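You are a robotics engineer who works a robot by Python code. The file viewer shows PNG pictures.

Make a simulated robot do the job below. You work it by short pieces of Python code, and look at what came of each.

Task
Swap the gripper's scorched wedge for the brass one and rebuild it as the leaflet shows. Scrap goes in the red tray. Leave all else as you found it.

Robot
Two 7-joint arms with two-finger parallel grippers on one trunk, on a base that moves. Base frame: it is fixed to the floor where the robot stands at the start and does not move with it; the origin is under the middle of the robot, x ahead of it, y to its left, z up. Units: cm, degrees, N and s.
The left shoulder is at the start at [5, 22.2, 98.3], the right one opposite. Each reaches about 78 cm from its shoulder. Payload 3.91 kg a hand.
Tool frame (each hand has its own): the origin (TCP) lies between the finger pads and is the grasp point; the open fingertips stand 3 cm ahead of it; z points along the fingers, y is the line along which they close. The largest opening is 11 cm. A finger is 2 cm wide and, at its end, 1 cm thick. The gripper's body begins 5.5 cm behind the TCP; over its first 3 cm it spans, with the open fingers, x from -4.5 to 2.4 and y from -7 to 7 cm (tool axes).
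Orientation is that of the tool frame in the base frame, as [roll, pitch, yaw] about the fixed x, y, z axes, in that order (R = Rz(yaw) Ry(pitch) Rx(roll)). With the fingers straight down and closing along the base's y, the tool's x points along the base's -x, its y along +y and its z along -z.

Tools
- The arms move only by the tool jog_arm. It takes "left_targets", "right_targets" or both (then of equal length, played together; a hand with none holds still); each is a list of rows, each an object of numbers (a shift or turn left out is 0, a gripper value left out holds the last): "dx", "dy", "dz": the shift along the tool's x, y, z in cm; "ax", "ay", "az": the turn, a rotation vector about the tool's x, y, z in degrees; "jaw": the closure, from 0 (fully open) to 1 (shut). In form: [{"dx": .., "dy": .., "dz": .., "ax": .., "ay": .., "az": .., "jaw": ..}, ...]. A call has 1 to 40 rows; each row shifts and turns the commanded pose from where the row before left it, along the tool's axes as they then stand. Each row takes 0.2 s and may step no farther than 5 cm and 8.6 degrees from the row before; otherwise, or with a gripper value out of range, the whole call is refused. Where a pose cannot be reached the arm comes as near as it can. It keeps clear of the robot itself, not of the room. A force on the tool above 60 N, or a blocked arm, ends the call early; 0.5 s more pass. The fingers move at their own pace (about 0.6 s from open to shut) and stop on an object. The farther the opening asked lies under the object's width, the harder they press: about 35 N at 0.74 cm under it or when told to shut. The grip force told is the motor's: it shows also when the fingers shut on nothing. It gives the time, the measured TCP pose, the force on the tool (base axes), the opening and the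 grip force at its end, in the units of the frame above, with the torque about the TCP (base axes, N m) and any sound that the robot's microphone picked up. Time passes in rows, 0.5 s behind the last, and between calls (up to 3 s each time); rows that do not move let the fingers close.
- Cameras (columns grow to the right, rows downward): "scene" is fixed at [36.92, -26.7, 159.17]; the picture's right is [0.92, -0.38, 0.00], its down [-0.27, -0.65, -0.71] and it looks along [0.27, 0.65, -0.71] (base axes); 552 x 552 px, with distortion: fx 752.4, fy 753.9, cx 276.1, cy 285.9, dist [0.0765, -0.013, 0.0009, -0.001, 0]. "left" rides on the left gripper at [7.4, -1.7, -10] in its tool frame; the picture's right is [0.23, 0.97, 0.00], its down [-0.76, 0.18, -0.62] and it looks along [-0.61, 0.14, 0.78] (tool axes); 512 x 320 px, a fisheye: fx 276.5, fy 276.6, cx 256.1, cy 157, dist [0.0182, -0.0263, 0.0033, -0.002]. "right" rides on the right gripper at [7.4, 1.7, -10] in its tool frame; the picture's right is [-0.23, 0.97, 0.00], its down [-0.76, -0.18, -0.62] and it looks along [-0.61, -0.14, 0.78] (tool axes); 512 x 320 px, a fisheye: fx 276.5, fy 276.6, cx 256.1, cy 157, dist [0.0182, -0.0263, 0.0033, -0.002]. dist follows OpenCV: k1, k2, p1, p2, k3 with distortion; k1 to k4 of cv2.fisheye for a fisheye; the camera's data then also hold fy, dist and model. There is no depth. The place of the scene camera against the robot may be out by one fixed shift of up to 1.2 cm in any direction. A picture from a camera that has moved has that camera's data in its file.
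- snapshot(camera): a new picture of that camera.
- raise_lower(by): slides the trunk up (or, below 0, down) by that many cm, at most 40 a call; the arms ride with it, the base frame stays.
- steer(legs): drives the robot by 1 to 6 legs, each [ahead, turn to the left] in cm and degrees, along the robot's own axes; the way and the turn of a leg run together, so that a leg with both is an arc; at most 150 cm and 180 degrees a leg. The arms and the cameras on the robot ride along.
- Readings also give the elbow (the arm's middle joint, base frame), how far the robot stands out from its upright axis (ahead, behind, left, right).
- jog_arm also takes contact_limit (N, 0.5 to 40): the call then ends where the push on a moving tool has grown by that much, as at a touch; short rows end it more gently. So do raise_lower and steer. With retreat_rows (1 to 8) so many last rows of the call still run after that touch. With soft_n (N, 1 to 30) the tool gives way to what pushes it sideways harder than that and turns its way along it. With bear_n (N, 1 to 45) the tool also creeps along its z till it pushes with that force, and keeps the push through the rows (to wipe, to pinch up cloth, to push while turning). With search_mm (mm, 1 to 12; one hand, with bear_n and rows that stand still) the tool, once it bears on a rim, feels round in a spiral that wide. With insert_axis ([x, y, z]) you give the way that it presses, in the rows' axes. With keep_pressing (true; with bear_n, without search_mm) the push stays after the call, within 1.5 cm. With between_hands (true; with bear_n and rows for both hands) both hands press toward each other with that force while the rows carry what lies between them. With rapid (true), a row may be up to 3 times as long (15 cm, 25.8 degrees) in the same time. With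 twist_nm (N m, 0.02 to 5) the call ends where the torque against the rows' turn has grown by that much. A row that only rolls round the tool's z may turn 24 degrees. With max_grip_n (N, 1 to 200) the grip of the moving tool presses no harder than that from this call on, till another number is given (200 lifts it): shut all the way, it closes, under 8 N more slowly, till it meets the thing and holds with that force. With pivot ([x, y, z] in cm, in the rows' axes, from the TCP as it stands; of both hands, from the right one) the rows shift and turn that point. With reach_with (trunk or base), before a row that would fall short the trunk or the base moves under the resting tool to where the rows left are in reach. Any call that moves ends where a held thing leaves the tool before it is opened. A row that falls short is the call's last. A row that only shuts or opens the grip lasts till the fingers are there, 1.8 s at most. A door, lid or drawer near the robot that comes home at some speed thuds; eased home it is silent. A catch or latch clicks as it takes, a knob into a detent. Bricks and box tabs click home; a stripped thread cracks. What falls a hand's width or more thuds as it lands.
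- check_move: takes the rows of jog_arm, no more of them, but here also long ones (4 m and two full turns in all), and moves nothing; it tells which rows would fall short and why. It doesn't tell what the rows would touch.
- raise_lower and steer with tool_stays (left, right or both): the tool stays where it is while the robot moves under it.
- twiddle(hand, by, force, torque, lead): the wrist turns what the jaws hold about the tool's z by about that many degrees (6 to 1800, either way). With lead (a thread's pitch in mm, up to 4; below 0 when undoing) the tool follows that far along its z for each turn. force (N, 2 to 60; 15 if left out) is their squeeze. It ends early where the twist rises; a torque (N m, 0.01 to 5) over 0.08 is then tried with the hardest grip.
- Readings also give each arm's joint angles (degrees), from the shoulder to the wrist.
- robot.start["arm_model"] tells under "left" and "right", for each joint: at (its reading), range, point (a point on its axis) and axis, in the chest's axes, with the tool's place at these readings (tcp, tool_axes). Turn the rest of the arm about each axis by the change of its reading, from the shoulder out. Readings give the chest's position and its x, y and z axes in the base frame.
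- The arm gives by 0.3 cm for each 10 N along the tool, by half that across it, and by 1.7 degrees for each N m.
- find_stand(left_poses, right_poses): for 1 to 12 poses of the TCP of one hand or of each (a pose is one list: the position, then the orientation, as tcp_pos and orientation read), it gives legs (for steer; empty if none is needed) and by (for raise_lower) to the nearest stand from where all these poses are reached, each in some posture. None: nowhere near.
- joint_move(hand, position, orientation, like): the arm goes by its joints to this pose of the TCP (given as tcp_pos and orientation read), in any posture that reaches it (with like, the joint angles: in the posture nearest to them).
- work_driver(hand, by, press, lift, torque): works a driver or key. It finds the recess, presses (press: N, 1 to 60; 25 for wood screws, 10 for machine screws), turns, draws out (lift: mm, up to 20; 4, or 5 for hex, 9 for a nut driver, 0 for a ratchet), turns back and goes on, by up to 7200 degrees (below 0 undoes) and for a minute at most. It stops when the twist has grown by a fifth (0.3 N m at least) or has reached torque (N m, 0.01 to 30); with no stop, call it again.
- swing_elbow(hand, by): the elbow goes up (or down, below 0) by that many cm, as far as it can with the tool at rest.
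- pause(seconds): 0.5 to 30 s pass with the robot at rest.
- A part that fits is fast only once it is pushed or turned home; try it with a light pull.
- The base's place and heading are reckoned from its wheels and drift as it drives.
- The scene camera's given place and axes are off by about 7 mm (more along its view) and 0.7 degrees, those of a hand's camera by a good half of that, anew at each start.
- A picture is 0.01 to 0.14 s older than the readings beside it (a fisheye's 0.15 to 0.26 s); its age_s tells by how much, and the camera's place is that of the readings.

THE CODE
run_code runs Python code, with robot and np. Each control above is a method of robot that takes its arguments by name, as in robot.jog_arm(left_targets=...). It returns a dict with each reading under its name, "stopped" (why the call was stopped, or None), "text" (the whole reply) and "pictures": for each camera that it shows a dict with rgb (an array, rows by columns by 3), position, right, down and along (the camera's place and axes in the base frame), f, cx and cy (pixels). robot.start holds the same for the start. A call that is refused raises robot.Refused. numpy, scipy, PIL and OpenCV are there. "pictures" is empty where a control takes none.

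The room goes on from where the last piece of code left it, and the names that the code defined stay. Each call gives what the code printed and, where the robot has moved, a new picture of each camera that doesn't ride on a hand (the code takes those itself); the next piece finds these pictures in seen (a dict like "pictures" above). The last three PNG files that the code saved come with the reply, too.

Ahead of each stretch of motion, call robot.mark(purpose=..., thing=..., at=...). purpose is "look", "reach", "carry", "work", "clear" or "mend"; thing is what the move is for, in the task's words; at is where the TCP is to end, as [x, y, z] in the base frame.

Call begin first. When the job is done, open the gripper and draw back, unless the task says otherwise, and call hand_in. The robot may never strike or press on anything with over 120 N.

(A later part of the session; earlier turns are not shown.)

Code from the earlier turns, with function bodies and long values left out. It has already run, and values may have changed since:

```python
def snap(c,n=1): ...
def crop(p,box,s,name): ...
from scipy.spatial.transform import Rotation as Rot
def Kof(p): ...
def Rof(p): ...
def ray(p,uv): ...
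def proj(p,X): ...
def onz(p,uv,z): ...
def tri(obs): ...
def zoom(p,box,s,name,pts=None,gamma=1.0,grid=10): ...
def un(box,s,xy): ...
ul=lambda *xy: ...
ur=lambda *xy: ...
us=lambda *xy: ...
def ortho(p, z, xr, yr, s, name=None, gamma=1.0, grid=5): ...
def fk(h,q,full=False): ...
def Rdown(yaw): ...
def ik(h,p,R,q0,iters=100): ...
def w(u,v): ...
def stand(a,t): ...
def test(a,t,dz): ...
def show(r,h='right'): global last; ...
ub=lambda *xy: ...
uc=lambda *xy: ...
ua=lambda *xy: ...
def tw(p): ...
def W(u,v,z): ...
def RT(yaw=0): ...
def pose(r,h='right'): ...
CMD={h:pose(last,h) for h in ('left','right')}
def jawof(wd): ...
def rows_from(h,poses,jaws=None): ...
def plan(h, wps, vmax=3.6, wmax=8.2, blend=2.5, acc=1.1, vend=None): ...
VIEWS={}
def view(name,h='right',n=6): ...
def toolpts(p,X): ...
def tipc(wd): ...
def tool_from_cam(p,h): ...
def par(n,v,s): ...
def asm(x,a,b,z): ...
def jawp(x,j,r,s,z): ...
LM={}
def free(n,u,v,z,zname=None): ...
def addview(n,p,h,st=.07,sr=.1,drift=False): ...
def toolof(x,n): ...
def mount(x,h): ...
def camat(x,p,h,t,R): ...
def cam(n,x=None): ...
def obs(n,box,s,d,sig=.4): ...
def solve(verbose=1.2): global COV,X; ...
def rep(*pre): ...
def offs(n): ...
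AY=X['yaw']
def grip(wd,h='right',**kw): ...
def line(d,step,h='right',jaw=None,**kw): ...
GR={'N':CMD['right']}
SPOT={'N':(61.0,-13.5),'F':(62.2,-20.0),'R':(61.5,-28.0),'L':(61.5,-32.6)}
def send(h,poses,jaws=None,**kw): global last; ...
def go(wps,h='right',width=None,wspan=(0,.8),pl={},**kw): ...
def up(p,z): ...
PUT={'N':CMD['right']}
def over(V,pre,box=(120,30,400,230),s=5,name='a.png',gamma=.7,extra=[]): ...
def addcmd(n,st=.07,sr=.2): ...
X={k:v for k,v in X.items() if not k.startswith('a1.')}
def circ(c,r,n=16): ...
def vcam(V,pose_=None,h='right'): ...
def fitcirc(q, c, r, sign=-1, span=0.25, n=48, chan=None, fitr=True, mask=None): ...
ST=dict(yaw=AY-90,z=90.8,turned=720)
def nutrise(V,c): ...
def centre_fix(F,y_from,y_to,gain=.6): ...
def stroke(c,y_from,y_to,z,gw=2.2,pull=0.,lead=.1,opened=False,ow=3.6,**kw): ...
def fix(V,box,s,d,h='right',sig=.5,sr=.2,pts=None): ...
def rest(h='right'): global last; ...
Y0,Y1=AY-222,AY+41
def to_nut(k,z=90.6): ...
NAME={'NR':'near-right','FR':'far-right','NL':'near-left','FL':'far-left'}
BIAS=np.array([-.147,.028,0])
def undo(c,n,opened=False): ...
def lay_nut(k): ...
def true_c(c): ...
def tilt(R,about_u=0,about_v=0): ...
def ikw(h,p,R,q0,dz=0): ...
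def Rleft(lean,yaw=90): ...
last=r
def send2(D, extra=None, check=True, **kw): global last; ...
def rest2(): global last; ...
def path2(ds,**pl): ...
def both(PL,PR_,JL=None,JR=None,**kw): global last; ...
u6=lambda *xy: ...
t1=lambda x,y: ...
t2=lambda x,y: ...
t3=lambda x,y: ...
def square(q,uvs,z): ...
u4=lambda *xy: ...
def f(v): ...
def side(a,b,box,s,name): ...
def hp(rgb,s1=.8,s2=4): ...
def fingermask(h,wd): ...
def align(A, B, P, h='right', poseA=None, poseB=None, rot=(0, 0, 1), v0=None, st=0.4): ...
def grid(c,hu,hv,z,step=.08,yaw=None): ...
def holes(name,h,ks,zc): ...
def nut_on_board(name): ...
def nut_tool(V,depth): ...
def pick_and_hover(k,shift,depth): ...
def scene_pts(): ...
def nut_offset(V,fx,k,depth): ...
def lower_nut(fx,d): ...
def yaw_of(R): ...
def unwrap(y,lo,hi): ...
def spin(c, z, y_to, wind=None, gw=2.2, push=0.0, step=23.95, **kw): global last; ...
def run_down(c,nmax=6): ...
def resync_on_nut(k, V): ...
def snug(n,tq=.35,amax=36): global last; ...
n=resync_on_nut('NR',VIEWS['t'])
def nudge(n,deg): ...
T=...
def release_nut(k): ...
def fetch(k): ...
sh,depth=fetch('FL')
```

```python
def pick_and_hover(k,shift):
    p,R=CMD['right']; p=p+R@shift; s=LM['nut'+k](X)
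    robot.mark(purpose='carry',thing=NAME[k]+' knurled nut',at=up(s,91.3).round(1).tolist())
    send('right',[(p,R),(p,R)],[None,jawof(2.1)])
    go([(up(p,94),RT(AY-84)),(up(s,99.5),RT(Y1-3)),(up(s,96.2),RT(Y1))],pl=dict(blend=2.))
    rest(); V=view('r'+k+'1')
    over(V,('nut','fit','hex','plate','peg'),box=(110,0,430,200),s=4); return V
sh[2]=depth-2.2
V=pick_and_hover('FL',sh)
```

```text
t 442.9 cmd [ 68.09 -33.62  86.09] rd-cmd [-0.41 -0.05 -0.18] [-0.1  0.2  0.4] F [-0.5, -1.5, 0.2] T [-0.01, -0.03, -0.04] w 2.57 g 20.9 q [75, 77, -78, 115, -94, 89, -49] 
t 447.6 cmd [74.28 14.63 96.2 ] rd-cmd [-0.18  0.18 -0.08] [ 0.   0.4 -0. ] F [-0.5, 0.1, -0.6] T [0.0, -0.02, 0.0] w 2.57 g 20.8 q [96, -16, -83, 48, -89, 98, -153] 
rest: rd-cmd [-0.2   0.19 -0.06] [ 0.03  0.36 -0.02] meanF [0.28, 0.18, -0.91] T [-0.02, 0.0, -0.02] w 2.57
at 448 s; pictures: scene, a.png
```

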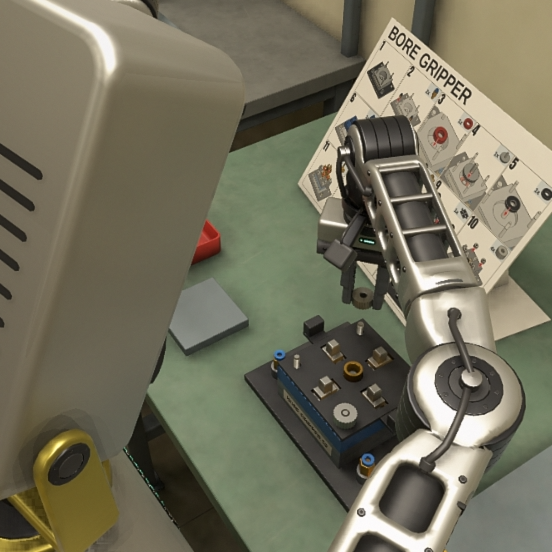

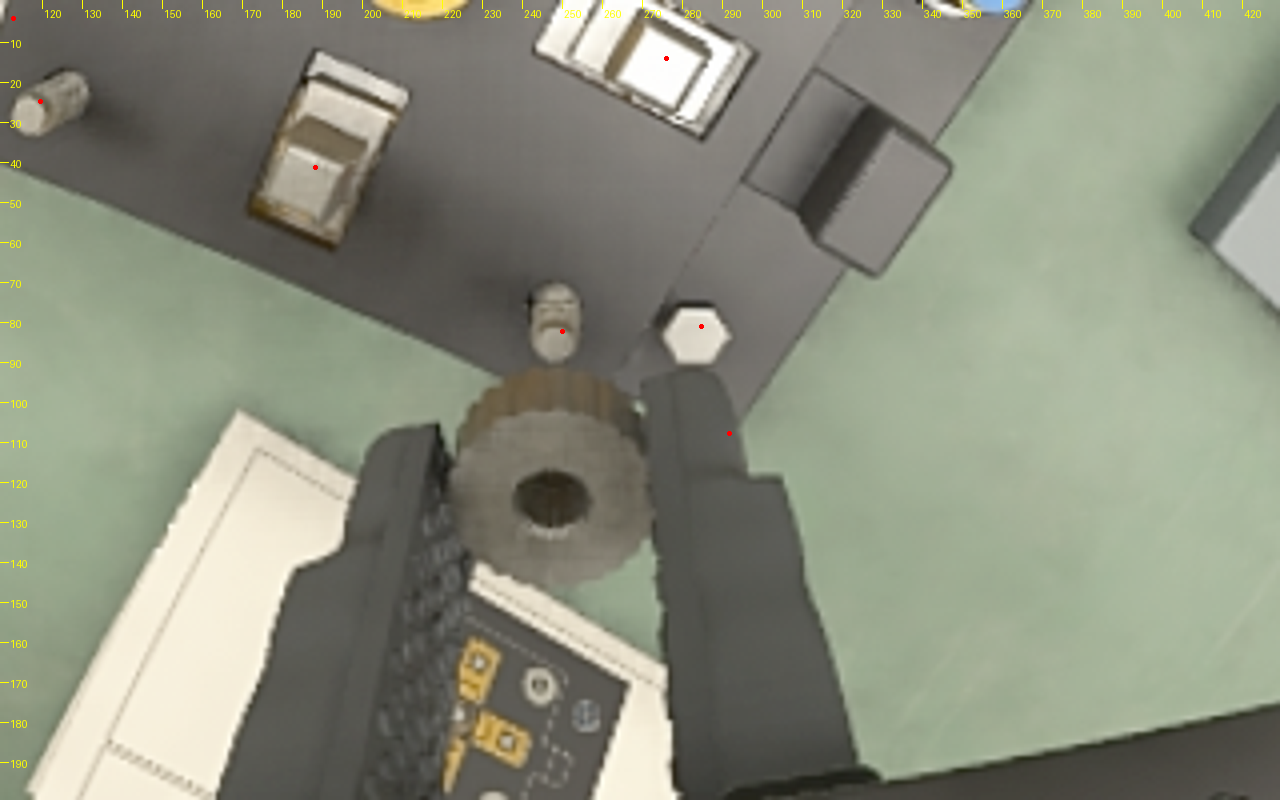

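```python
fx=fix(V,(110,0),4,{'nutFL':(555,345),'hexL':(696,335),'nutFR':(30,118),'pegF':(303,187),'pegL':(657,72)})
d=nut_offset(V,fx,'FL',2.2)
def seat_nut(fx,d):
    p,R=CMD['right']; CMD['right']=(up(p,fx[0][2]),R); c=p+d
    go([(up(c,94.5),R),(up(c,92.7),R)],pl=dict(vmax=1.2,acc=.6))
    r=line([0,0,-1.8],.15,contact_limit=7)
    if CMD['right'][0][2]>91.7:
        r=send('right',[CMD['right']]*3,bear_n=6,search_mm=2)
    return r
r=seat_nut(fx,d)
rest(); V=view('t'); zoom(V,(190,70,310,170),6,'a.png',gamma=.8)
```

```text
fix: actual-cmd [-0.21  0.   -0.18] rot [ 0.18  0.19 -0.17] res [-0.1, 0.2, -0.2, 0.5, -0.1, 0.1, 0.5, -0.9, -0.1, 0.1]
nut in tool [-0.09 -0.05  2.2 ] 1.311 0.015 hole [-0.06 -0.03  2.2 ] 0.444 0.015
stud - nut [ 0.13 -0.03 -5.04]
t 449.4 cmd [74.41 14.6  92.7 ] rd-cmd [-0.38  0.02 -0.18] [ 0.1  0.3 -0. ] F [-1.1, 0.2, -1.0] T [0.02, 0.0, 0.01] w 2.57 g 21.0 q [93, -16, -85, 49, -90, 95, -153] 
t 452.3 cmd [74.41 14.6  91.36] rd-cmd [-0.42  0.11  0.05] [ 0.   0.2 -0. ] F [0.0, 0.6, 0.7] T [0.0, -0.04, 0.02] w 2.56 g 20.2 q [92, -15, -86, 50, -91, 94, -152] stopped in row 12 (right hand): the force on the tool changed by as much as was asked; the commanded pose now lies on the row's line, as far along as the tool got
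rest: rd-cmd [-0.42  0.12  0.05] [ 0.05  0.22 -0.02] meanF [0.1, -0.01, 0.01] T [0.04, -0.02, -0.01] w 2.56
at 453 s; pictures: scene, a.png
```

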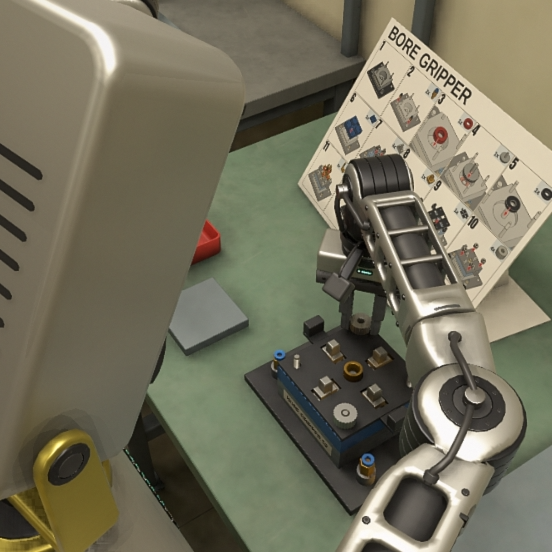

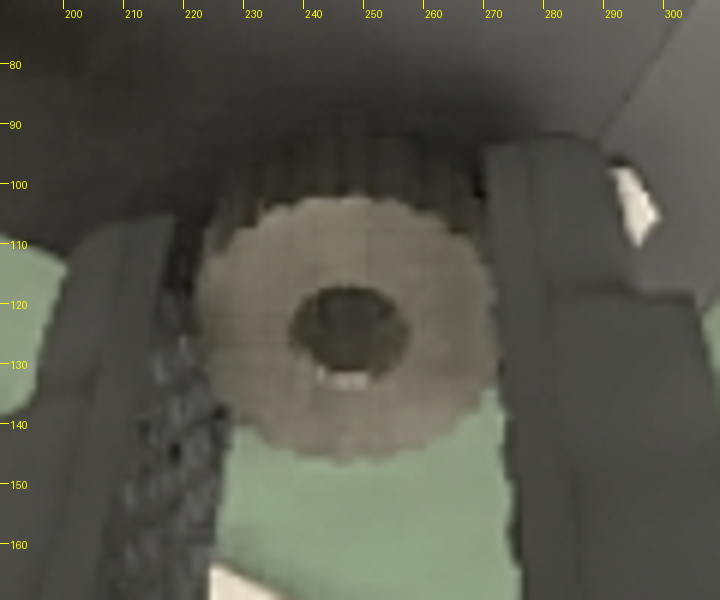

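```python
def screw_on(k):
    p,R=CMD['right']; ST.update(yaw=Y1,z=p[2],turned=0); c=p.copy()
    robot.mark(purpose='work',thing=NAME[k]+' knurled nut',at=up(c,p[2]-.4).round(1).tolist())
    r=spin(c,ST['z'],Y0,gw=2.1,push=.12,twist_nm=.25)
    for i in range(1,8):
        if r['stopped'] or r['right_wrist_torque'][2]>.18: break
        F=r['right_contact_force']
        if np.hypot(F[0],F[1])>2.5: c=c+centre_fix(F,Y1,Y0,.4)
        r=spin(c,ST['z'],Y0,wind=Y1,push=.1 if i==1 else 0,twist_nm=.2,step=23.95 if i<5 else 10.6)
    rest(); V=view('t'); n=resync_on_nut(k,V); zoom(V,(190,70,310,170),5,'a.png',gamma=.8)
    return n
def tighten(n):
    send('right',[CMD['right']],[1.0])
    for i in range(8):
        T=nudge(n,1.5 if i<2 else 3)
        if T>.33: return True
    return False
n=screw_on('FL')
if 1380<ST['turned']<1900: print(tighten(n))
```

```text
t 455.9 turned 263 yaw -221 z 91.29 rd [73.91 14.73 91.33] F [-2.7, 0.4, 2.6] T [0.01, -0.02, 0.05] w 2.56 g 20.9 
t 462.6 turned 526 yaw -221 z 91.21 rd [74.06 14.6  91.16] F [0.5, 1.2, 3.2] T [0.01, 0.01, 0.03] w 2.54 g 14.3 
t 468.6 turned 789 yaw -221 z 91.14 rd [74.08 14.59 91.13] F [-2.1, 0.2, 2.2] T [0.05, 0.11, 0.05] w 2.58 g 17.2 
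t 474.8 turned 1052 yaw -221 z 91.07 rd [74.05 14.58 91.1 ] F [-2.3, -0.3, 1.9] T [0.12, -0.01, 0.02] w 2.58 g 17.9 
t 480.7 turned 1315 yaw -221 z 90.99 rd [73.99 14.66 90.97] F [0.1, 0.1, 0.8] T [-0.02, 0.06, 0.04] w 2.61 g 17.2 
t 487.7 turned 1457 yaw -101 z 90.96 rd [73.89 14.64 90.84] F [0.2, -1.0, -0.4] T [0.04, 0.06, -0.17] w 2.56 g 15.7 stopped in row 29 (right hand): the torque grew by the amount asked; the commanded pose is now the measured one
rest: rd-cmd [-0.51  0.05 -0.12] [-0.2  0.3  0.2] meanF [-0.46, -1.37, 0.2] T [-0.05, 0.02, -0.18] w 2.56
stud in tool [-0.11 -0.09  2.18] r 1.338 0.304 stud-hole [-0.006  0.007  0.   ]
t 488.7 cmd [74.4  14.6  90.96] rd-cmd [-0.51  0.05 -0.12] [-0.2  0.3  0.2] F [0.5, -1.5, 0.4] T [0.14, -0.02, 0.11] w 2.5 g 33.7 q [91, -15, -87, 50, -90, 93, -10] 
t 489.4 cmd [74.4  14.6  90.96] rd-cmd [-0.51  0.05 -0.12] [-0.2  0.3  1.3] F [0.6, -0.2, 2.5] T [-0.02, -0.01, 0.34] w 2.5 g 33.7 q [91, -15, -87, 50, -90, 93, -10] 
True
at 489 s; pictures: scene, a.png
```

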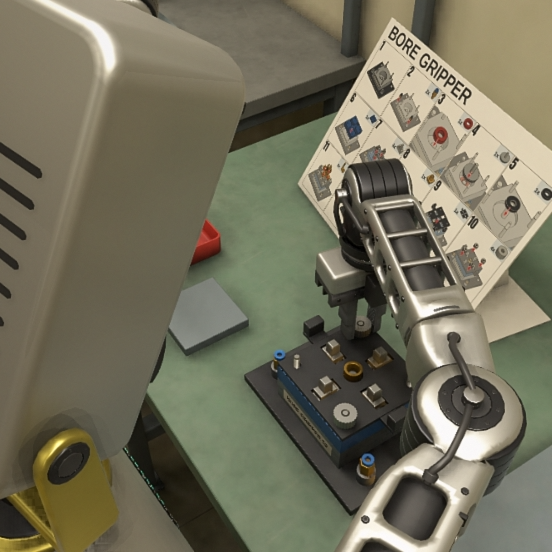

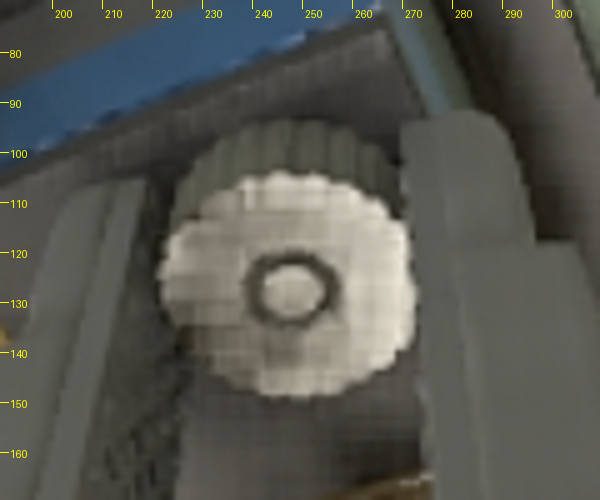

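```python
release_nut('FL')
sh,depth=fetch('FR')
assert np.abs(sh).max()<.4 and abs(last['right_mean force'][2])<1.5
sh[2]=depth-2.2
V=pick_and_hover('FR',sh)
```

```text
t 490.2 cmd [74.4  14.6  90.96] rd-cmd [-0.36  0.09 -0.21] [-0.1  0.1  0.6] F [-0.3, -0.5, 0.4] T [-0.03, -0.02, -0.02] w 3.7 g 0.1 q [91, -15, -87, 50, -90, 93, -9] 
rest: rd-cmd [-0.36  0.09 -0.2 ] [-0.1  0.1  0.6] meanF [-0.37, 0.05, 0.1] T [0.04, 0.0, 0.0] w 3.7
stud in tool [-0.1  -0.1   2.04] r 1.341 0.308 stud-hole [-0.023  0.002  0.   ]
re-zero by [-0.    0.12 -0.13] [-0.12  0.04  0.62]
t 494.6 cmd [ 67.95 -24.5   86.25] rd-cmd [-0.47  0.05  0.06] [-0.2  0.4 -0.1] F [-0.5, 0.0, 0.3] T [-0.01, -0.01, 0.01] w 3.7 g 0.0 q [80, 65, -83, 120, -94, 90, -32] 
rest: rd-cmd [-0.46  0.05  0.09] [-0.07  0.39 -0.12] meanF [0.11, -0.18, 0.35] T [0.0, -0.01, 0.02] w 3.7
nut in tool [-0.    0.36  2.44] 1.329 0.009 hole [0.01 0.35 2.44] 0.495 0.005
depth 2.44 shift [0.15 0.33 0.  ]
t 496.0 cmd [ 68.28 -24.35  86.01] rd-cmd [-0.56  0.05  0.07] [-0.   0.2 -0. ] F [-0.6, -0.3, 1.5] T [-0.04, -0.01, 0.0] w 2.57 g 21.2 q [80, 64, -83, 118, -95, 90, -32] 
t 500.8 cmd [74.37  4.99 96.2 ] rd-cmd [-0.48 -0.12  0.09] [ 0.   0.5 -0.1] F [0.3, -0.4, -0.9] T [0.01, -0.02, 0.01] w 2.57 g 21.6 q [95, 5, -82, 74, -87, 99, -148] 
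rest: rd-cmd [-0.47 -0.13  0.06] [-0.06  0.56 -0.32] meanF [0.11, 0.04, -0.39] T [0.02, -0.02, -0.01] w 2.57
at 501 s; pictures: scene, b.png, a.png
```

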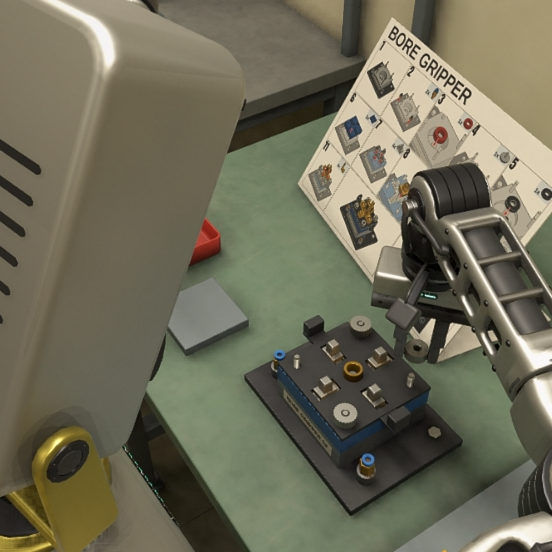

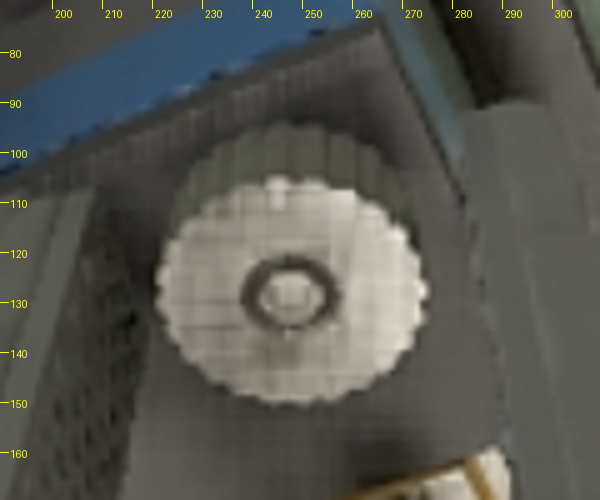

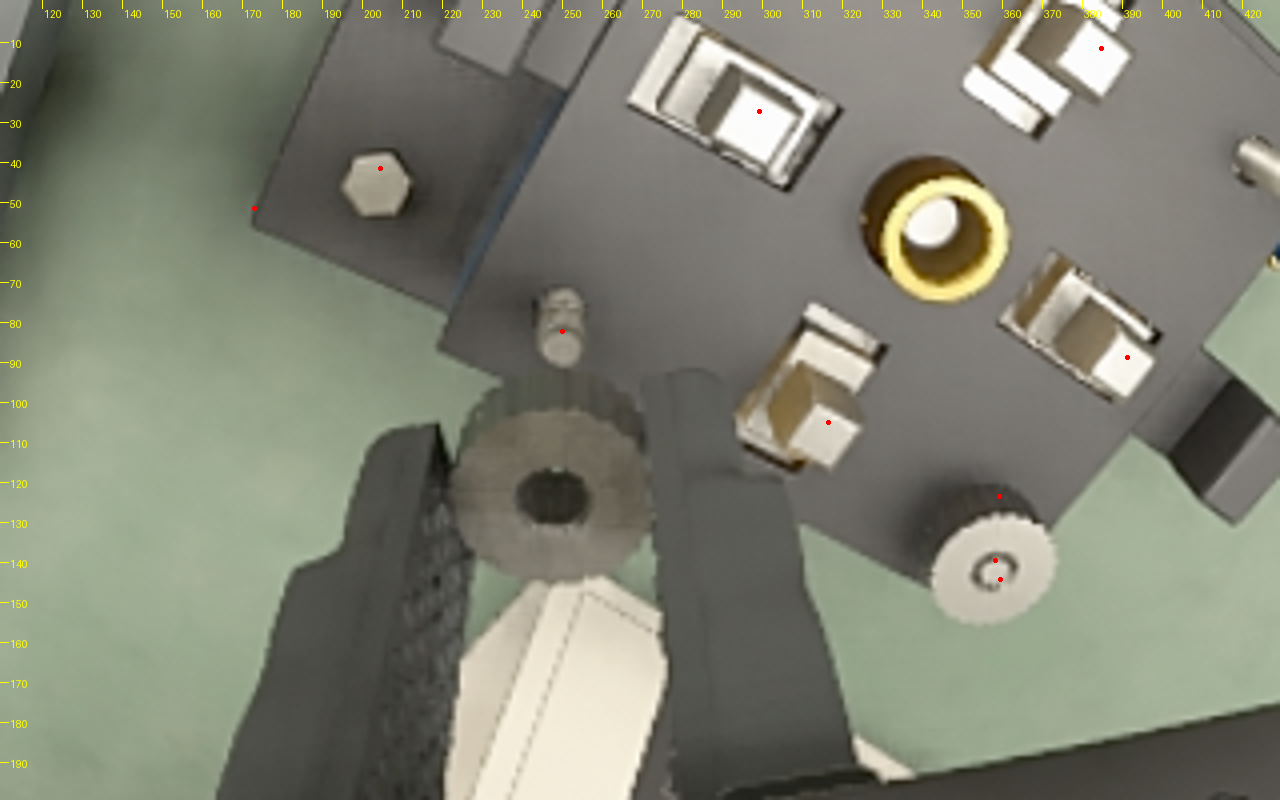

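```python
fx=fix(V,(110,0),4,{'nutFR':(563,350),'hexR':(377,185),'nutFL':(994,573),'plateFR':(251,227),'pegF':(824,439),'pegR':(755,126),'pegL':(1123,370),'pegN':(1094,62)})
d=nut_offset(V,fx,'FR',2.2)
r=seat_nut(fx,d)
assert CMD['right'][0][2]<91.7
n=screw_on('FR')
if 1380<ST['turned']<1900: print(tighten(n))
```

```text
fix: actual-cmd [-0.19 -0.11 -0.09] rot [ 0.07  0.62 -0.33] res [-0.7, -0.2, -0.1, 0.2, -0.1, 0.0, 0.2, -0.2, 0.5, -0.3, 0.0, 0.7, -0.0, -0.1, 0.2, -0.1]
nut in tool [-0.09 -0.03  2.2 ] 1.305 0.014 hole [-0.03 -0.02  2.2 ] 0.442 0.017
stud - nut [ 0.16  0.09 -5.13]
t 502.7 cmd [74.52  5.07 92.7 ] rd-cmd [-0.5   0.05  0.05] [-0.1  0.6 -0.3] F [0.9, -0.2, -0.4] T [0.01, 0.0, -0.03] w 2.57 g 20.6 q [92, 6, -85, 76, -89, 96, -147] 
t 505.6 cmd [74.52  5.07 91.52] rd-cmd [-0.47 -0.02  0.05] [-0.   0.4 -0.4] F [-0.7, 0.6, -0.4] T [0.0, -0.07, 0.0] w 2.57 g 20.4 q [91, 6, -85, 76, -90, 95, -147] stopped in row 12 (right hand): the force on the tool changed by as much as was asked; the commanded pose now lies on the row's line, as far along as the tool got
t 508.7 turned 263 yaw -221 z 91.45 rd [74.21  5.07 91.49] F [0.3, 0.4, 2.3] T [-0.02, 0.06, 0.01] w 2.56 g 20.4 
t 515.1 turned 526 yaw -221 z 91.37 rd [74.1   5.11 91.48] F [-0.3, -0.2, 2.4] T [-0.02, -0.01, -0.03] w 2.5 g 17.7 
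t 521.4 turned 789 yaw -221 z 91.3 rd [74.05  5.02 91.32] F [0.0, 0.3, 0.2] T [0.06, 0.01, 0.02] w 2.58 g 16.1 
t 527.5 turned 1052 yaw -221 z 91.23 rd [74.07  5.04 91.09] F [0.0, -0.7, 0.1] T [0.02, 0.0, 0.04] w 2.58 g 16.9 
t 533.5 turned 1315 yaw -221 z 91.15 rd [74.05  5.06 91.04] F [-0.4, -1.2, 0.2] T [0.0, -0.07, 0.02] w 2.62 g 16.9 
t 540.5 turned 1461 yaw -105 z 91.11 rd [74.19  5.04 91.07] F [-1.1, 1.3, 0.1] T [0.02, -0.14, -0.12] w 2.54 g 17.2 stopped in row 30 (right hand): the torque grew by the amount asked; the commanded pose is now the measured one
rest: rd-cmd [-0.33 -0.04 -0.04] [0.02 0.3  0.1 ] meanF [-0.01, 1.15, 0.12] T [0.01, 0.14, -0.05] w 2.54
stud in tool [-0.17 -0.1   2.34] r 1.337 0.297 stud-hole [-0.021  0.005  0.   ]
t 541.3 cmd [74.52  5.07 91.11] rd-cmd [-0.33 -0.04 -0.04] [0.1 0.4 0.2] F [0.0, 0.2, 0.6] T [0.03, 0.24, 0.02] w 2.53 g 33.8 q [90, 6, -86, 76, -90, 94, -1] 
t 542.0 cmd [74.53  5.07 91.11] rd-cmd [-0.34 -0.04 -0.04] [0.1 0.3 1.1] F [2.1, 3.2, 1.4] T [0.02, 0.03, 0.41] w 2.52 g 34.1 q [90, 6, -86, 76, -90, 94, -1] 
True
at 542 s; pictures: scene, a.png
```

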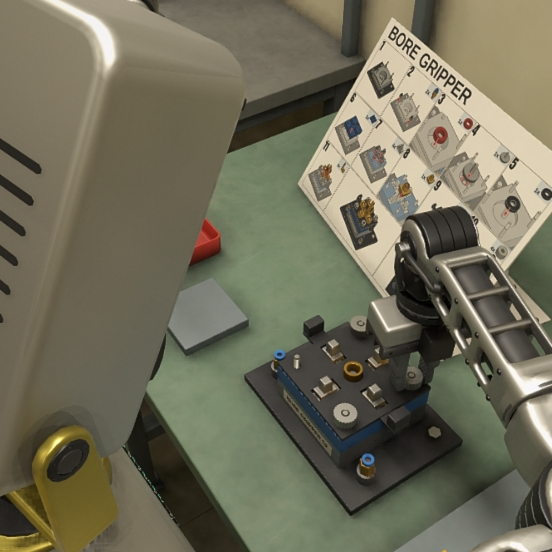

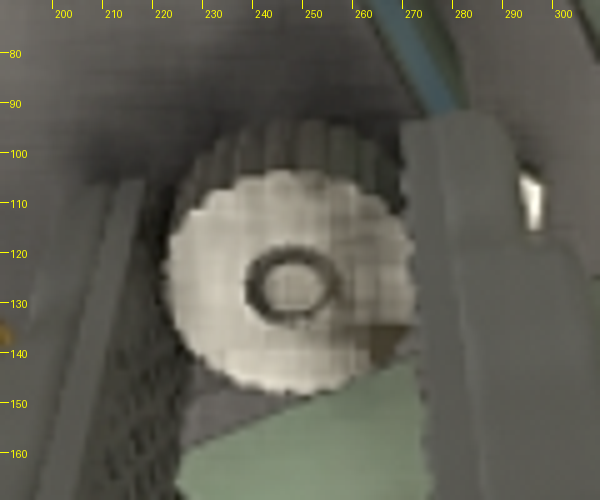

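```python
release_nut('FR')
SPOT['NL']=(68.2,-29.1)
sh,depth=fetch('NL')
assert np.abs(sh).max()<.45 and abs(last['right_mean force'][2])<1.5
sh[2]=depth-2.25
V=pick_and_hover('NL',sh)
```

```text
t 542.6 cmd [74.53  5.07 91.11] rd-cmd [-0.51 -0.11 -0.1 ] [0.2 0.2 0.1] F [0.2, 1.0, 0.2] T [-0.01, 0.03, 0.0] w 3.71 g 0.0 q [90, 6, -86, 76, -90, 94, 0] 
rest: rd-cmd [-0.5  -0.12 -0.1 ] [0.23 0.28 0.  ] meanF [-0.32, -0.31, 0.3] T [0.04, -0.01, -0.01] w 3.71
stud in tool [-0.02 -0.06  2.27] r 1.331 0.307 stud-hole [-0.03   0.014 -0.   ]
re-zero by [-0.09 -0.09 -0.07] [0.22 0.13 0.03]
t 546.9 cmd [ 68.15 -29.    86.25] rd-cmd [-0.14  0.01  0.02] [-0.   0.2  0.3] F [-0.4, 0.6, -0.7] T [-0.01, -0.02, -0.02] w 3.71 g 0.0 q [81, 71, -85, 117, -94, 88, -41] 
rest: rd-cmd [-0.15  0.02  0.03] [-0.04  0.2   0.28] meanF [0.26, 0.38, -0.03] T [0.01, 0.03, 0.04] w 3.71
nut in tool [-0.16 -0.32  2.4 ] 1.329 0.013 hole [-0.15 -0.32  2.4 ] 0.492 0.005
depth 2.4 shift [-0.01 -0.34  0.  ]
t 548.2 cmd [ 67.81 -29.01  86.1 ] rd-cmd [-0.23  0.01  0.14] [-0.   0.2  0.3] F [-0.7, 0.1, -0.2] T [0.04, 0.0, 0.01] w 2.55 g 20.5 q [81, 72, -85, 118, -94, 88, -40] 
t 552.9 cmd [64.64 14.54 96.2 ] rd-cmd [-0.42  0.04 -0.11] [-0.1 -0.   0.4] F [0.7, -1.4, -0.3] T [-0.04, 0.01, -0.01] w 2.55 g 20.2 q [97, -10, -83, 76, -85, 97, -131] 
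rest: rd-cmd [-0.41  0.03 -0.12] [-0.14 -0.02  0.38] meanF [-0.31, 0.05, -0.46] T [-0.03, -0.02, 0.01] w 2.55
at 553 s; pictures: scene, b.png, a.png
```

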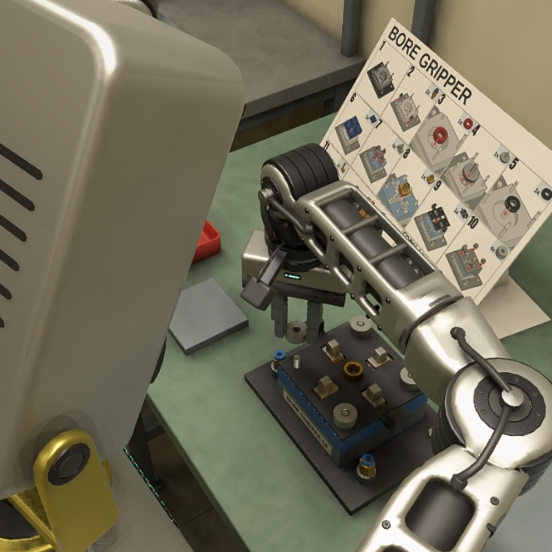

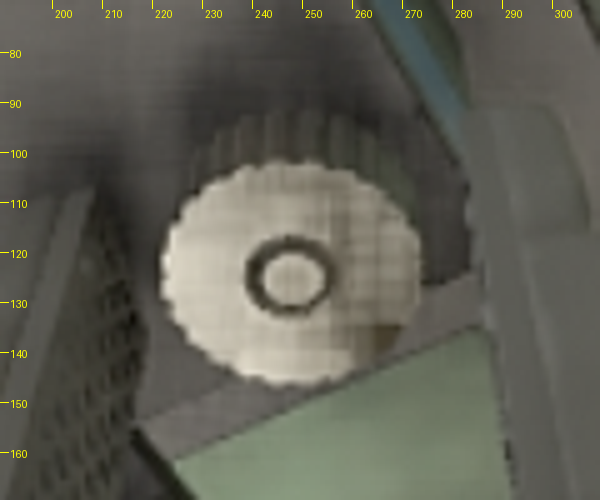

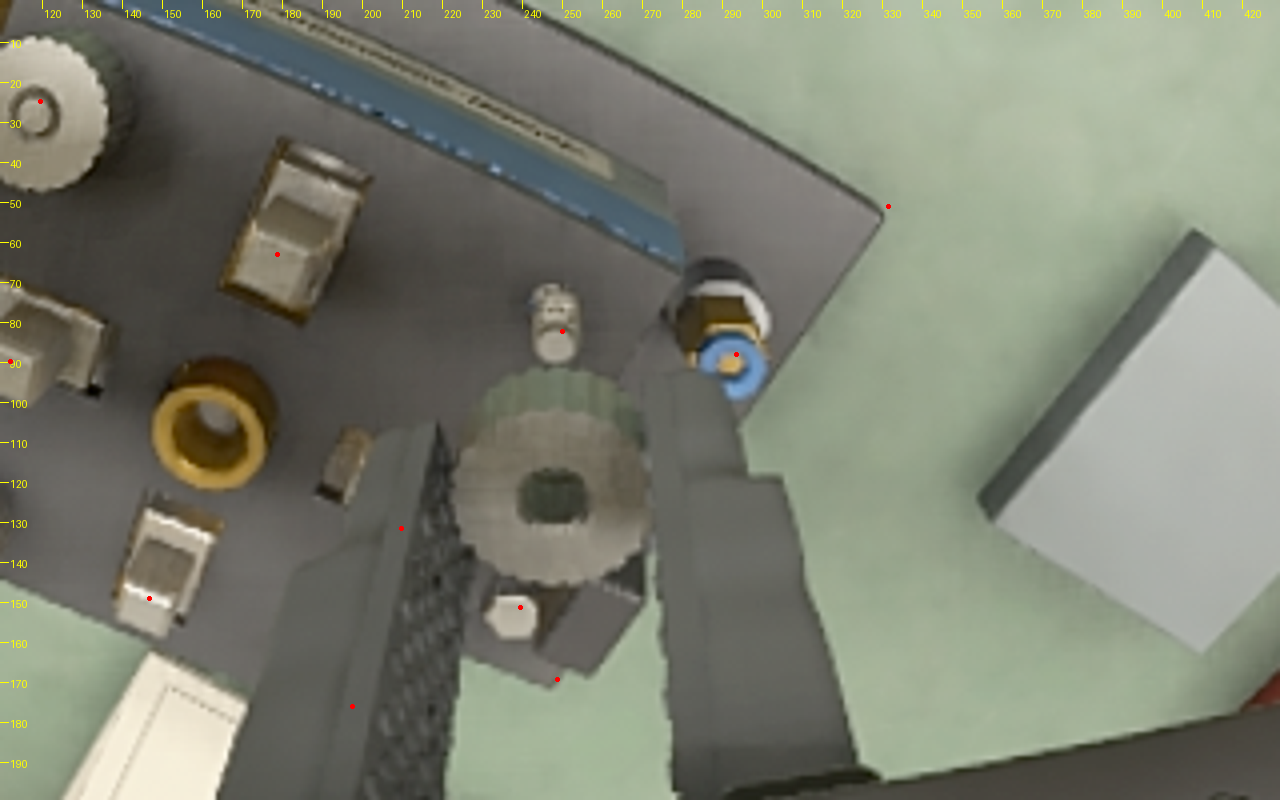

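```python
fx=fix(V,(110,0),4,{'nutNL':(556,347),'hexL':(512,617),'nutNR':(33,115),'plateNL':(884,218),'plateFL':(549,688),'fitL':(732,366)})
d=nut_offset(V,fx,'NL',2.25)
r=seat_nut(fx,d)
assert CMD['right'][0][2]<91.7
n=screw_on('NL')
if 1380<ST['turned']<1900: print(tighten(n))
```

```text
fix: actual-cmd [-0.24 -0.01 -0.17] rot [0.08 0.03 0.36] res [-0.1, -0.1, 0.3, -0.1, 0.0, -0.3, -0.0, 0.1, 0.2, 0.1, -0.4, 0.3]
nut in tool [-0.12 -0.03  2.25] 1.315 0.012 hole [-0.06 -0.04  2.25] 0.446 0.011
stud - nut [ 0.15 -0.03 -5.01]
t 554.8 cmd [64.79 14.51 92.7 ] rd-cmd [-0.48  0.08  0.13] [-0.1 -0.   0.4] F [0.6, -0.3, -0.3] T [0.04, -0.03, 0.0] w 2.55 g 20.9 q [94, -10, -86, 77, -87, 94, -130] 
t 557.7 cmd [64.79 14.51 91.57] rd-cmd [-0.37  0.05  0.05] [-0.1 -0.   0.4] F [-0.1, 0.3, 0.9] T [0.03, -0.06, 0.0] w 2.55 g 20.8 q [93, -10, -87, 77, -88, 93, -131] stopped in row 12 (right hand): the force on the tool changed by as much as was asked; the commanded pose now lies on the row's line, as far along as the tool got
t 560.5 turned 263 yaw -221 z 91.5 rd [64.31 14.6  91.52] F [0.7, 2.4, 3.7] T [0.12, 0.0, 0.06] w 2.55 g 20.1 
t 566.9 turned 526 yaw -221 z 91.42 rd [64.39 14.7  91.47] F [-1.7, 0.7, 2.7] T [0.14, -0.03, 0.04] w 2.56 g 17.1 
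t 573.1 turned 789 yaw -221 z 91.35 rd [64.44 14.61 91.26] F [0.9, 3.9, -0.5] T [0.06, -0.05, 0.01] w 2.58 g 16.9 
t 579.3 turned 1052 yaw -221 z 91.28 rd [64.37 14.56 91.1 ] F [3.0, -1.0, 0.0] T [-0.02, -0.04, 0.02] w 2.58 g 17.7 
t 585.4 turned 1315 yaw -221 z 91.2 rd [64.32 14.43 91.18] F [0.1, 1.0, 3.8] T [0.02, -0.03, 0.02] w 2.62 g 17.8 
t 592.4 turned 1460 yaw -103 z 91.16 rd [64.33 14.56 90.92] F [-2.0, -1.2, -0.3] T [0.08, -0.07, -0.11] w 2.55 g 16.9 stopped in row 30 (right hand): the torque grew by the amount asked; the commanded pose is now the measured one
rest: rd-cmd [-0.47  0.02 -0.24] [ 0.09 -0.11  0.1 ] meanF [-1.28, -1.05, 0.1] T [0.0, 0.04, -0.05] w 2.54
stud in tool [-0.14 -0.1   2.39] r 1.357 0.312 stud-hole [-0.018  0.001  0.   ]
t 593.5 cmd [64.8  14.54 91.16] rd-cmd [-0.47  0.02 -0.24] [ 0.1 -0.1  0.1] F [-1.1, -0.6, 0.0] T [0.07, -0.08, 0.03] w 2.53 g 33.9 q [93, -9, -89, 78, -87, 92, 14] 
t 594.2 cmd [64.8  14.54 91.16] rd-cmd [-0.48  0.02 -0.24] [ 0.1 -0.   0.8] F [1.4, -0.1, 0.1] T [-0.02, -0.04, 0.34] w 2.53 g 33.9 q [93, -9, -89, 78, -87, 91, 15] 
True
at 594 s; pictures: scene, a.png
```

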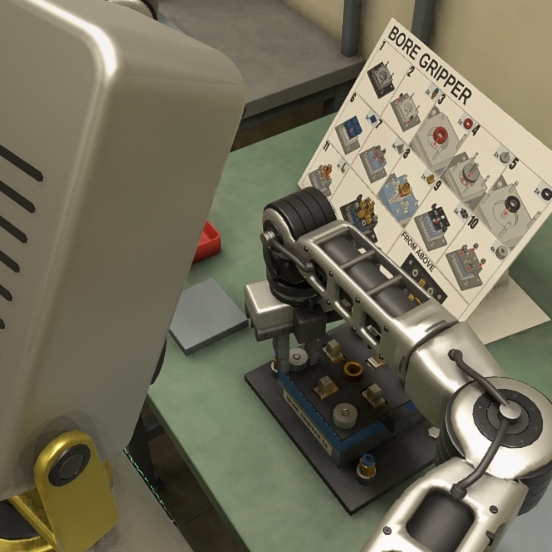

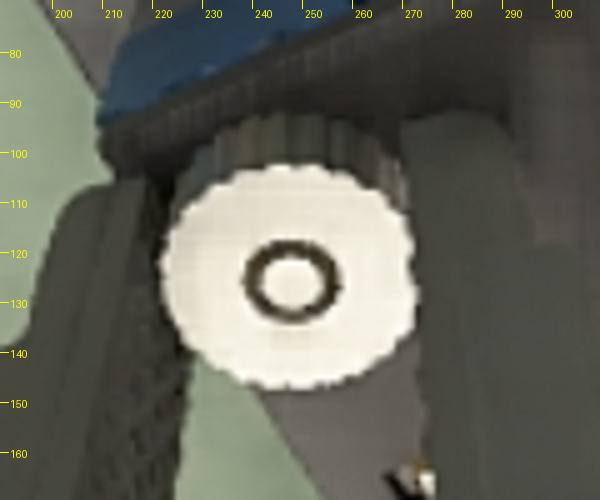

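```python
release_nut('NL')
JN={'L':'left','R':'right','F':'far','N':'near'}
def jaw_pts(j,ps,seat_dz=1.67):
    # jaw's top face and post top for the tool pose ps in which it was first gripped
    t,R=ps; sgn=1 if j in 'NL' else -1    # tool +x points outward for N and L
    out=[]
    for r0,r1,hw,z in ((2.3,5.65,1.42,-seat_dz),(1.3,2.4,.95,93.9-90.75)):
        a,b=np.meshgrid(np.arange(r0,r1,.05),np.arange(-hw,hw,.05))
        if z>0 and sgn>0: continue
        out.append(np.c_[sgn*(a.ravel()-4),b.ravel(),np.full(a.size,-z)])
    if sgn<0:
        a,b=np.meshgrid(np.arange(1.2,1.7,.05),np.arange(-1.42,1.42,.05)); out.append(np.c_[sgn*(a.ravel()-4),b.ravel(),np.full(a.size,seat_dz)])
        a,b=np.meshgrid(np.arange(-3.2,3.3,.06),np.arange(-1.4,1.4,.06)); out.append(np.c_[np.full(a.size,2.54),b.ravel(),a.ravel()])
    else:
        a,b=np.meshgrid(np.arange(seat_dz,3.4,.05),np.arange(-1.4,1.4,.05)); out.append(np.c_[np.full(a.size,1.42),b.ravel(),a.ravel()])
        a,b=np.meshgrid(np.arange(-2.5,seat_dz,.06),np.arange(-1.0,1.0,.05)); out.append(np.c_[np.full(a.size,-1.8),b.ravel(),a.ravel()])
    return np.vstack(out)@R.T+t
def fetch_jaw(j,via=None):
    p,R=CMD['right']; g,Rg=PUT[j]; g=g+[0,0,.35]
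    robot.mark(purpose='reach',thing=JN[j]+' jaw of the gripper',at=g.round(1).tolist())
    go((via or [(up(p,96),R)])+[(up(g,96),Rg),(g,Rg)],pl=dict(blend=2.5))
    rest(); V=view('r'+j+'0'); A=VIEWS['p'+j+'2']
    a=align(A,V,jaw_pts(j,A['cmd'])); side('p'+j+'2','r'+j+'0',(170,40,330,200),4,'a.png'); return a
a=fetch_jaw('L')
```

```text
t 594.7 cmd [64.8  14.54 91.16] rd-cmd [-0.47  0.02 -0.24] [0.1 0.1 0.1] F [0.6, 0.2, -0.4] T [-0.01, 0.0, -0.02] w 3.72 g 0.1 q [93, -9, -89, 78, -87, 91, 16] 
rest: rd-cmd [-0.47  0.02 -0.24] [0.11 0.09 0.1 ] meanF [-0.38, -0.13, 0.09] T [-0.04, 0.02, 0.02] w 3.72
stud in tool [-0.03 -0.08  2.21] r 1.337 0.308 stud-hole [-0.018  0.003 -0.   ]
re-zero by [-0.08  0.01 -0.17] [ 0.12 -0.1   0.14]
t 599.9 cmd [ 61.5 -32.6  86. ] rd-cmd [-0.45 -0.1   0.01] [-0.1 -0.  -0. ] F [-0.9, 0.5, 0.3] T [-0.01, -0.02, -0.01] w 3.72 g 0.1 q [76, 87, -81, 130, -94, 87, -43] 
rest: rd-cmd [-0.46 -0.11  0.  ] [-0.12  0.08 -0.02] meanF [0.02, -0.07, -0.25] T [-0.02, 0.03, 0.03] w 3.72
align: actual-cmd [-0.21 -0.05  0.04] rot [0.02 0.01 0.32] corr 0.94 7063
at 600 s; pictures: scene, b.png, a.png
```

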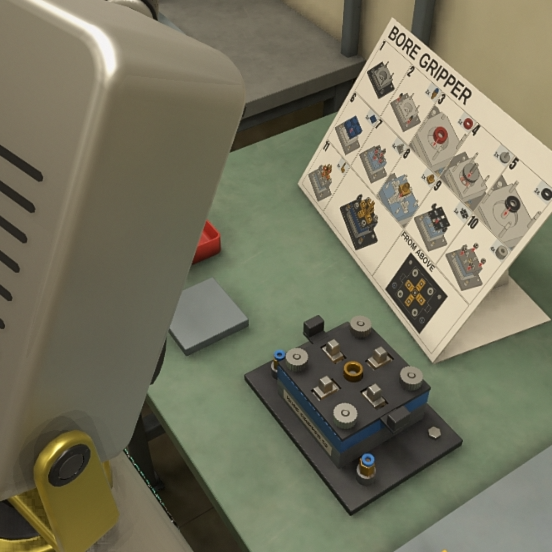

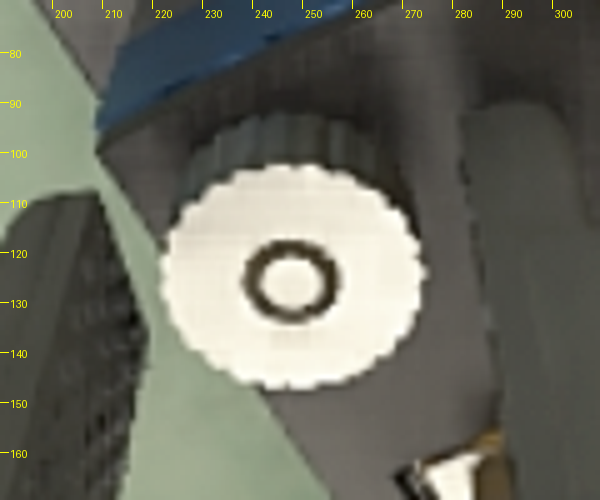

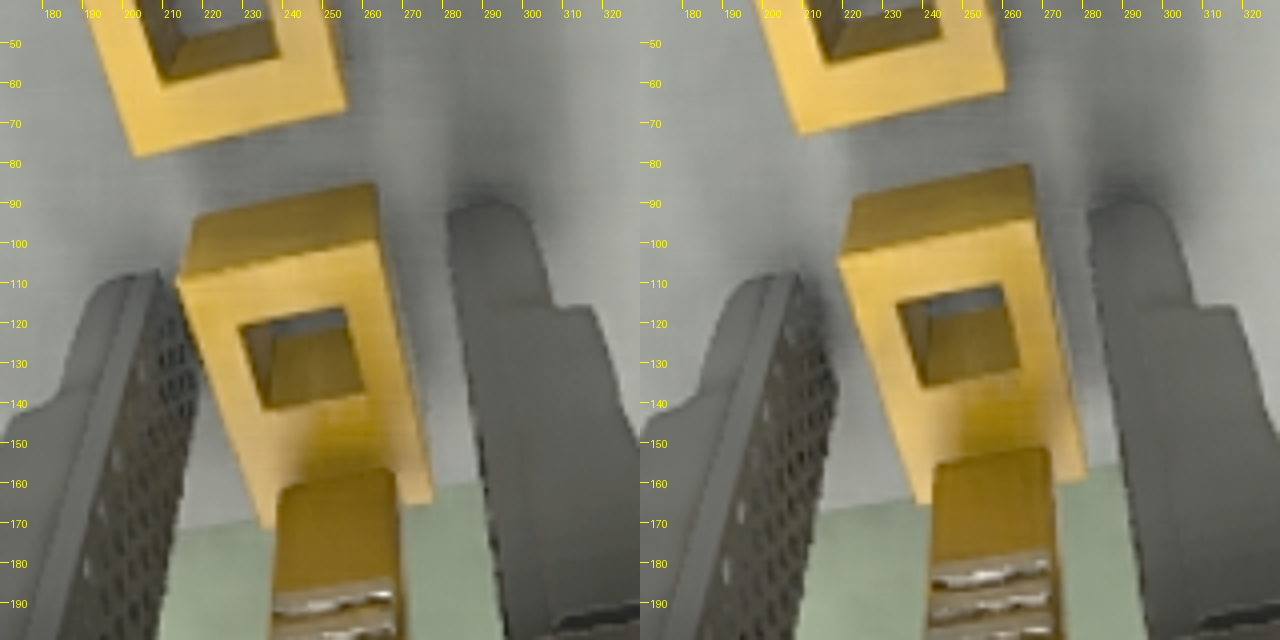

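```python
def asm_pts(excl):
    P=[]
    for k in ('NR','FR','NL','FL'):
        g=grid(LM['nut'+k](X),1.6,1.6,88.8,.06); P.append(g[np.linalg.norm(g[:,:2]-LM['nut'+k](X)[:2],axis=1)<1.6])
    for s in 'LR': P+= [grid(LM['fit'+s](X),.85,.85,84.64,.07),grid(LM['hex'+s](X),.9,.9,81.37,.1)]
    return np.vstack(P)
def carry_jaw(j,a,via):
    CMD['right']=(a[0],CMD['right'][1]); g,Rg=PUT[j]; g=g+[0,0,.22]; s,Rs=GR[j]
    robot.mark(purpose='carry',thing=JN[j]+' jaw of the gripper',at=(s+[0,0,.2]).round(1).tolist())
    send('right',[(g,Rg),(g,Rg)],[None,jawof(1.6)])
    go([(up(g,95.5),Rg)]+[(v,Rs) for v in via]+[(up(s,96),Rs),(up(s,93.3),Rs)],pl=dict(blend=2.))
    rest(); return measure_jaw(j,'r'+j+'1')
def measure_jaw(j,name):
    V=view(name); A=VIEWS['g'+j+'1']
    ih=align(A,V,jaw_pts(j,A['cmd']),poseB=A['cmd'])      # tool relative to the jaw, against the first grip
    sc=align(A,V,asm_pts(j))                              # tool relative to the gripper's body
    side('g'+j+'2',name,(130,20,380,210),3,'a.png')
    d=ih[0]-sc[0]; dy=np.degrees(Rot.from_matrix(ih[1]@sc[1].T).as_rotvec()[2]); print('to seat',tw(d),'yaw',round(dy,2))
    return d,dy
d,dy=carry_jaw('L',a,[W(68,8,97)])
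```

```text
t 601.1 cmd [ 61.5  -32.6   85.87] rd-cmd [-0.25  0.02  0.  ] [-0.1  0.1 -0. ] F [0.1, 0.2, 0.7] T [-0.01, -0.01, -0.01] w 2.37 g 25.9 q [76, 86, -81, 130, -94, 86, -43] 
t 605.7 cmd [69.38 13.75 93.3 ] rd-cmd [-0.35 -0.03 -0.03] [-0.   0.1 -0. ] F [-0.7, -0.4, -1.7] T [0.0, 0.01, 0.02] w 2.36 g 35.0 q [95, -10, -86, 68, -87, 95, -9] 
rest: rd-cmd [-0.35 -0.03  0.  ] [-0.02  0.1  -0.02] meanF [0.5, 0.03, -1.78] T [0.02, -0.03, -0.02] w 2.36
align: actual-cmd [0.   0.05 0.32] rot [ 0.54 -0.05  0.64] corr 0.67 4590
align: actual-cmd [-0.03  0.18  0.13] rot [ 0.07 -0.04  0.07] corr 0.93 4704
to seat [ 0.03 -0.13 -2.36] yaw 0.56
at 606 s; pictures: scene, a.png
```

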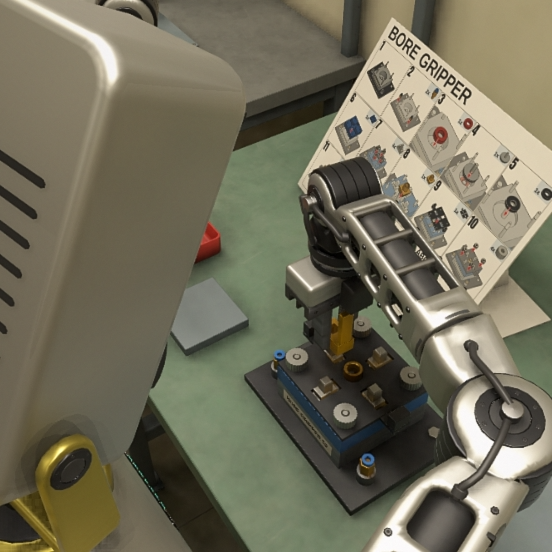

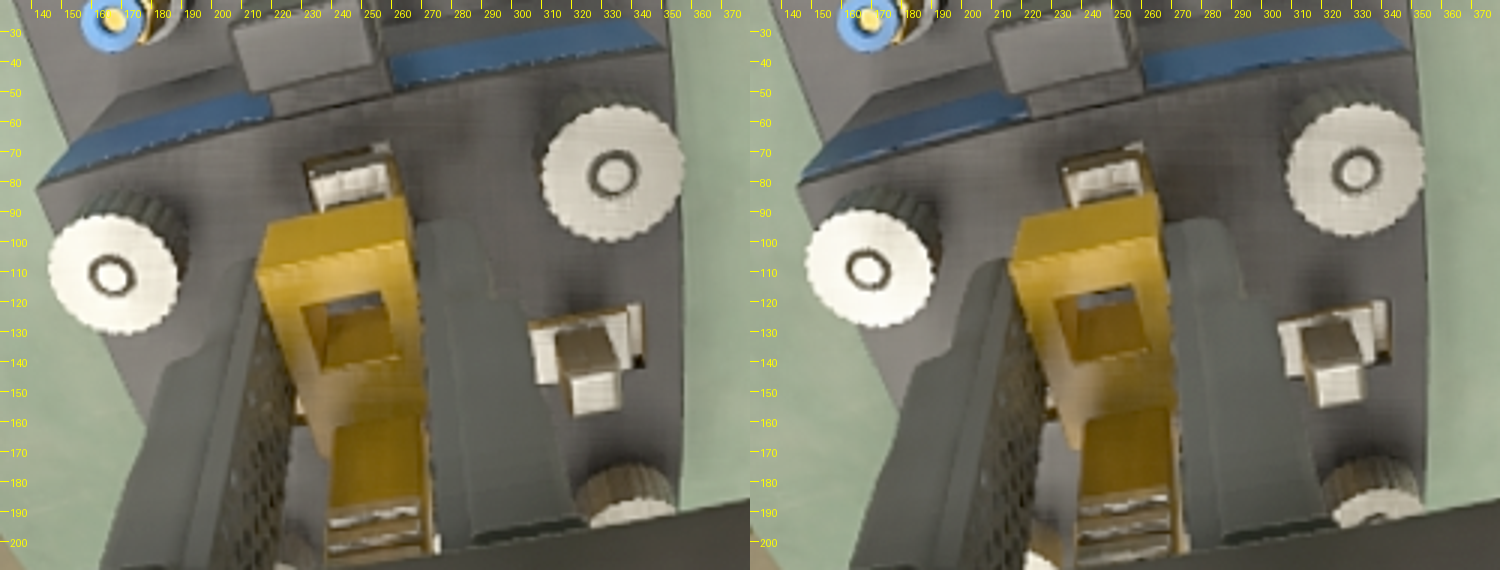

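```python
def measure_jaw(j,name,new=True):
    V=view(name) if new else VIEWS[name]; A=VIEWS['g'+j+'1']; B=VIEWS['g'+j+'2']
    ih=align(B,V,jaw_pts(j,A['cmd']),poseA=A['cmd'],poseB=A['cmd'],rot=(0,0,0))
    sc=align(A,V,asm_pts(j))
    side('g'+j+'2',name,(130,20,380,210),3,'a.png')
    d=ih[0]-sc[0]; dy=np.degrees(Rot.from_matrix(ih[1]@sc[1].T).as_rotvec()[2]); print('to seat',tw(d),'yaw',round(dy,2))
    return d,dy
d,dy=measure_jaw('L','rL1',False)
def seat_jaw(j,d,dy):
    p,R=CMD['right']; zs=p[2]+d[2]; c=p+np.r_[d[:2],0]; R=Rot.from_euler('z',dy,degrees=True).as_matrix()@R
    send('right',[(up(c,p[2]-.15),R),(up(c,zs+1.95),R)])
    r=line([0,0,-2.4],.16,contact_limit=8)
    print('above seat',round(CMD['right'][0][2]-zs,2)); return zs
zs=seat_jaw('L',d,dy)
rest(); V=view('rL2'); side('gL1','rL2',(130,20,380,210),3,'a.png')
```

```text
align: actual-cmd [-0.    0.02  0.26] rot [0.22 0.12 0.38] corr 0.89 4590
align: actual-cmd [-0.03  0.18  0.13] rot [ 0.07 -0.04  0.07] corr 0.93 4704
to seat [ 0.03 -0.16 -2.42] yaw 0.3
t 607.1 cmd [69.41 13.59 92.83] rd-cmd [-0.22  0.02  0.05] [-0.1 -0.  -0.4] F [-0.2, 0.5, -1.2] T [0.01, -0.02, -0.04] w 2.36 g 34.8 q [94, -9, -86, 68, -87, 95, -9] 
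t 610.7 cmd [69.41 13.59 90.91] rd-cmd [-0.14  0.07  0.05] [-0.1  0.1 -0.2] F [-0.2, -0.3, 1.3] T [0.01, 0.02, 0.03] w 2.36 g 34.7 q [93, -9, -88, 68, -88, 93, -9] stopped in row 15 (right hand): the force on the tool changed by as much as was asked; the commanded pose now lies on the row's line, as far along as the tool got
above seat 0.03
rest: rd-cmd [-0.14  0.07  0.05] [-0.12  0.08 -0.22] meanF [-0.43, 0.32, 0.51] T [0.0, 0.01, 0.01] w 2.36
at 611 s; pictures: scene, a.png
```

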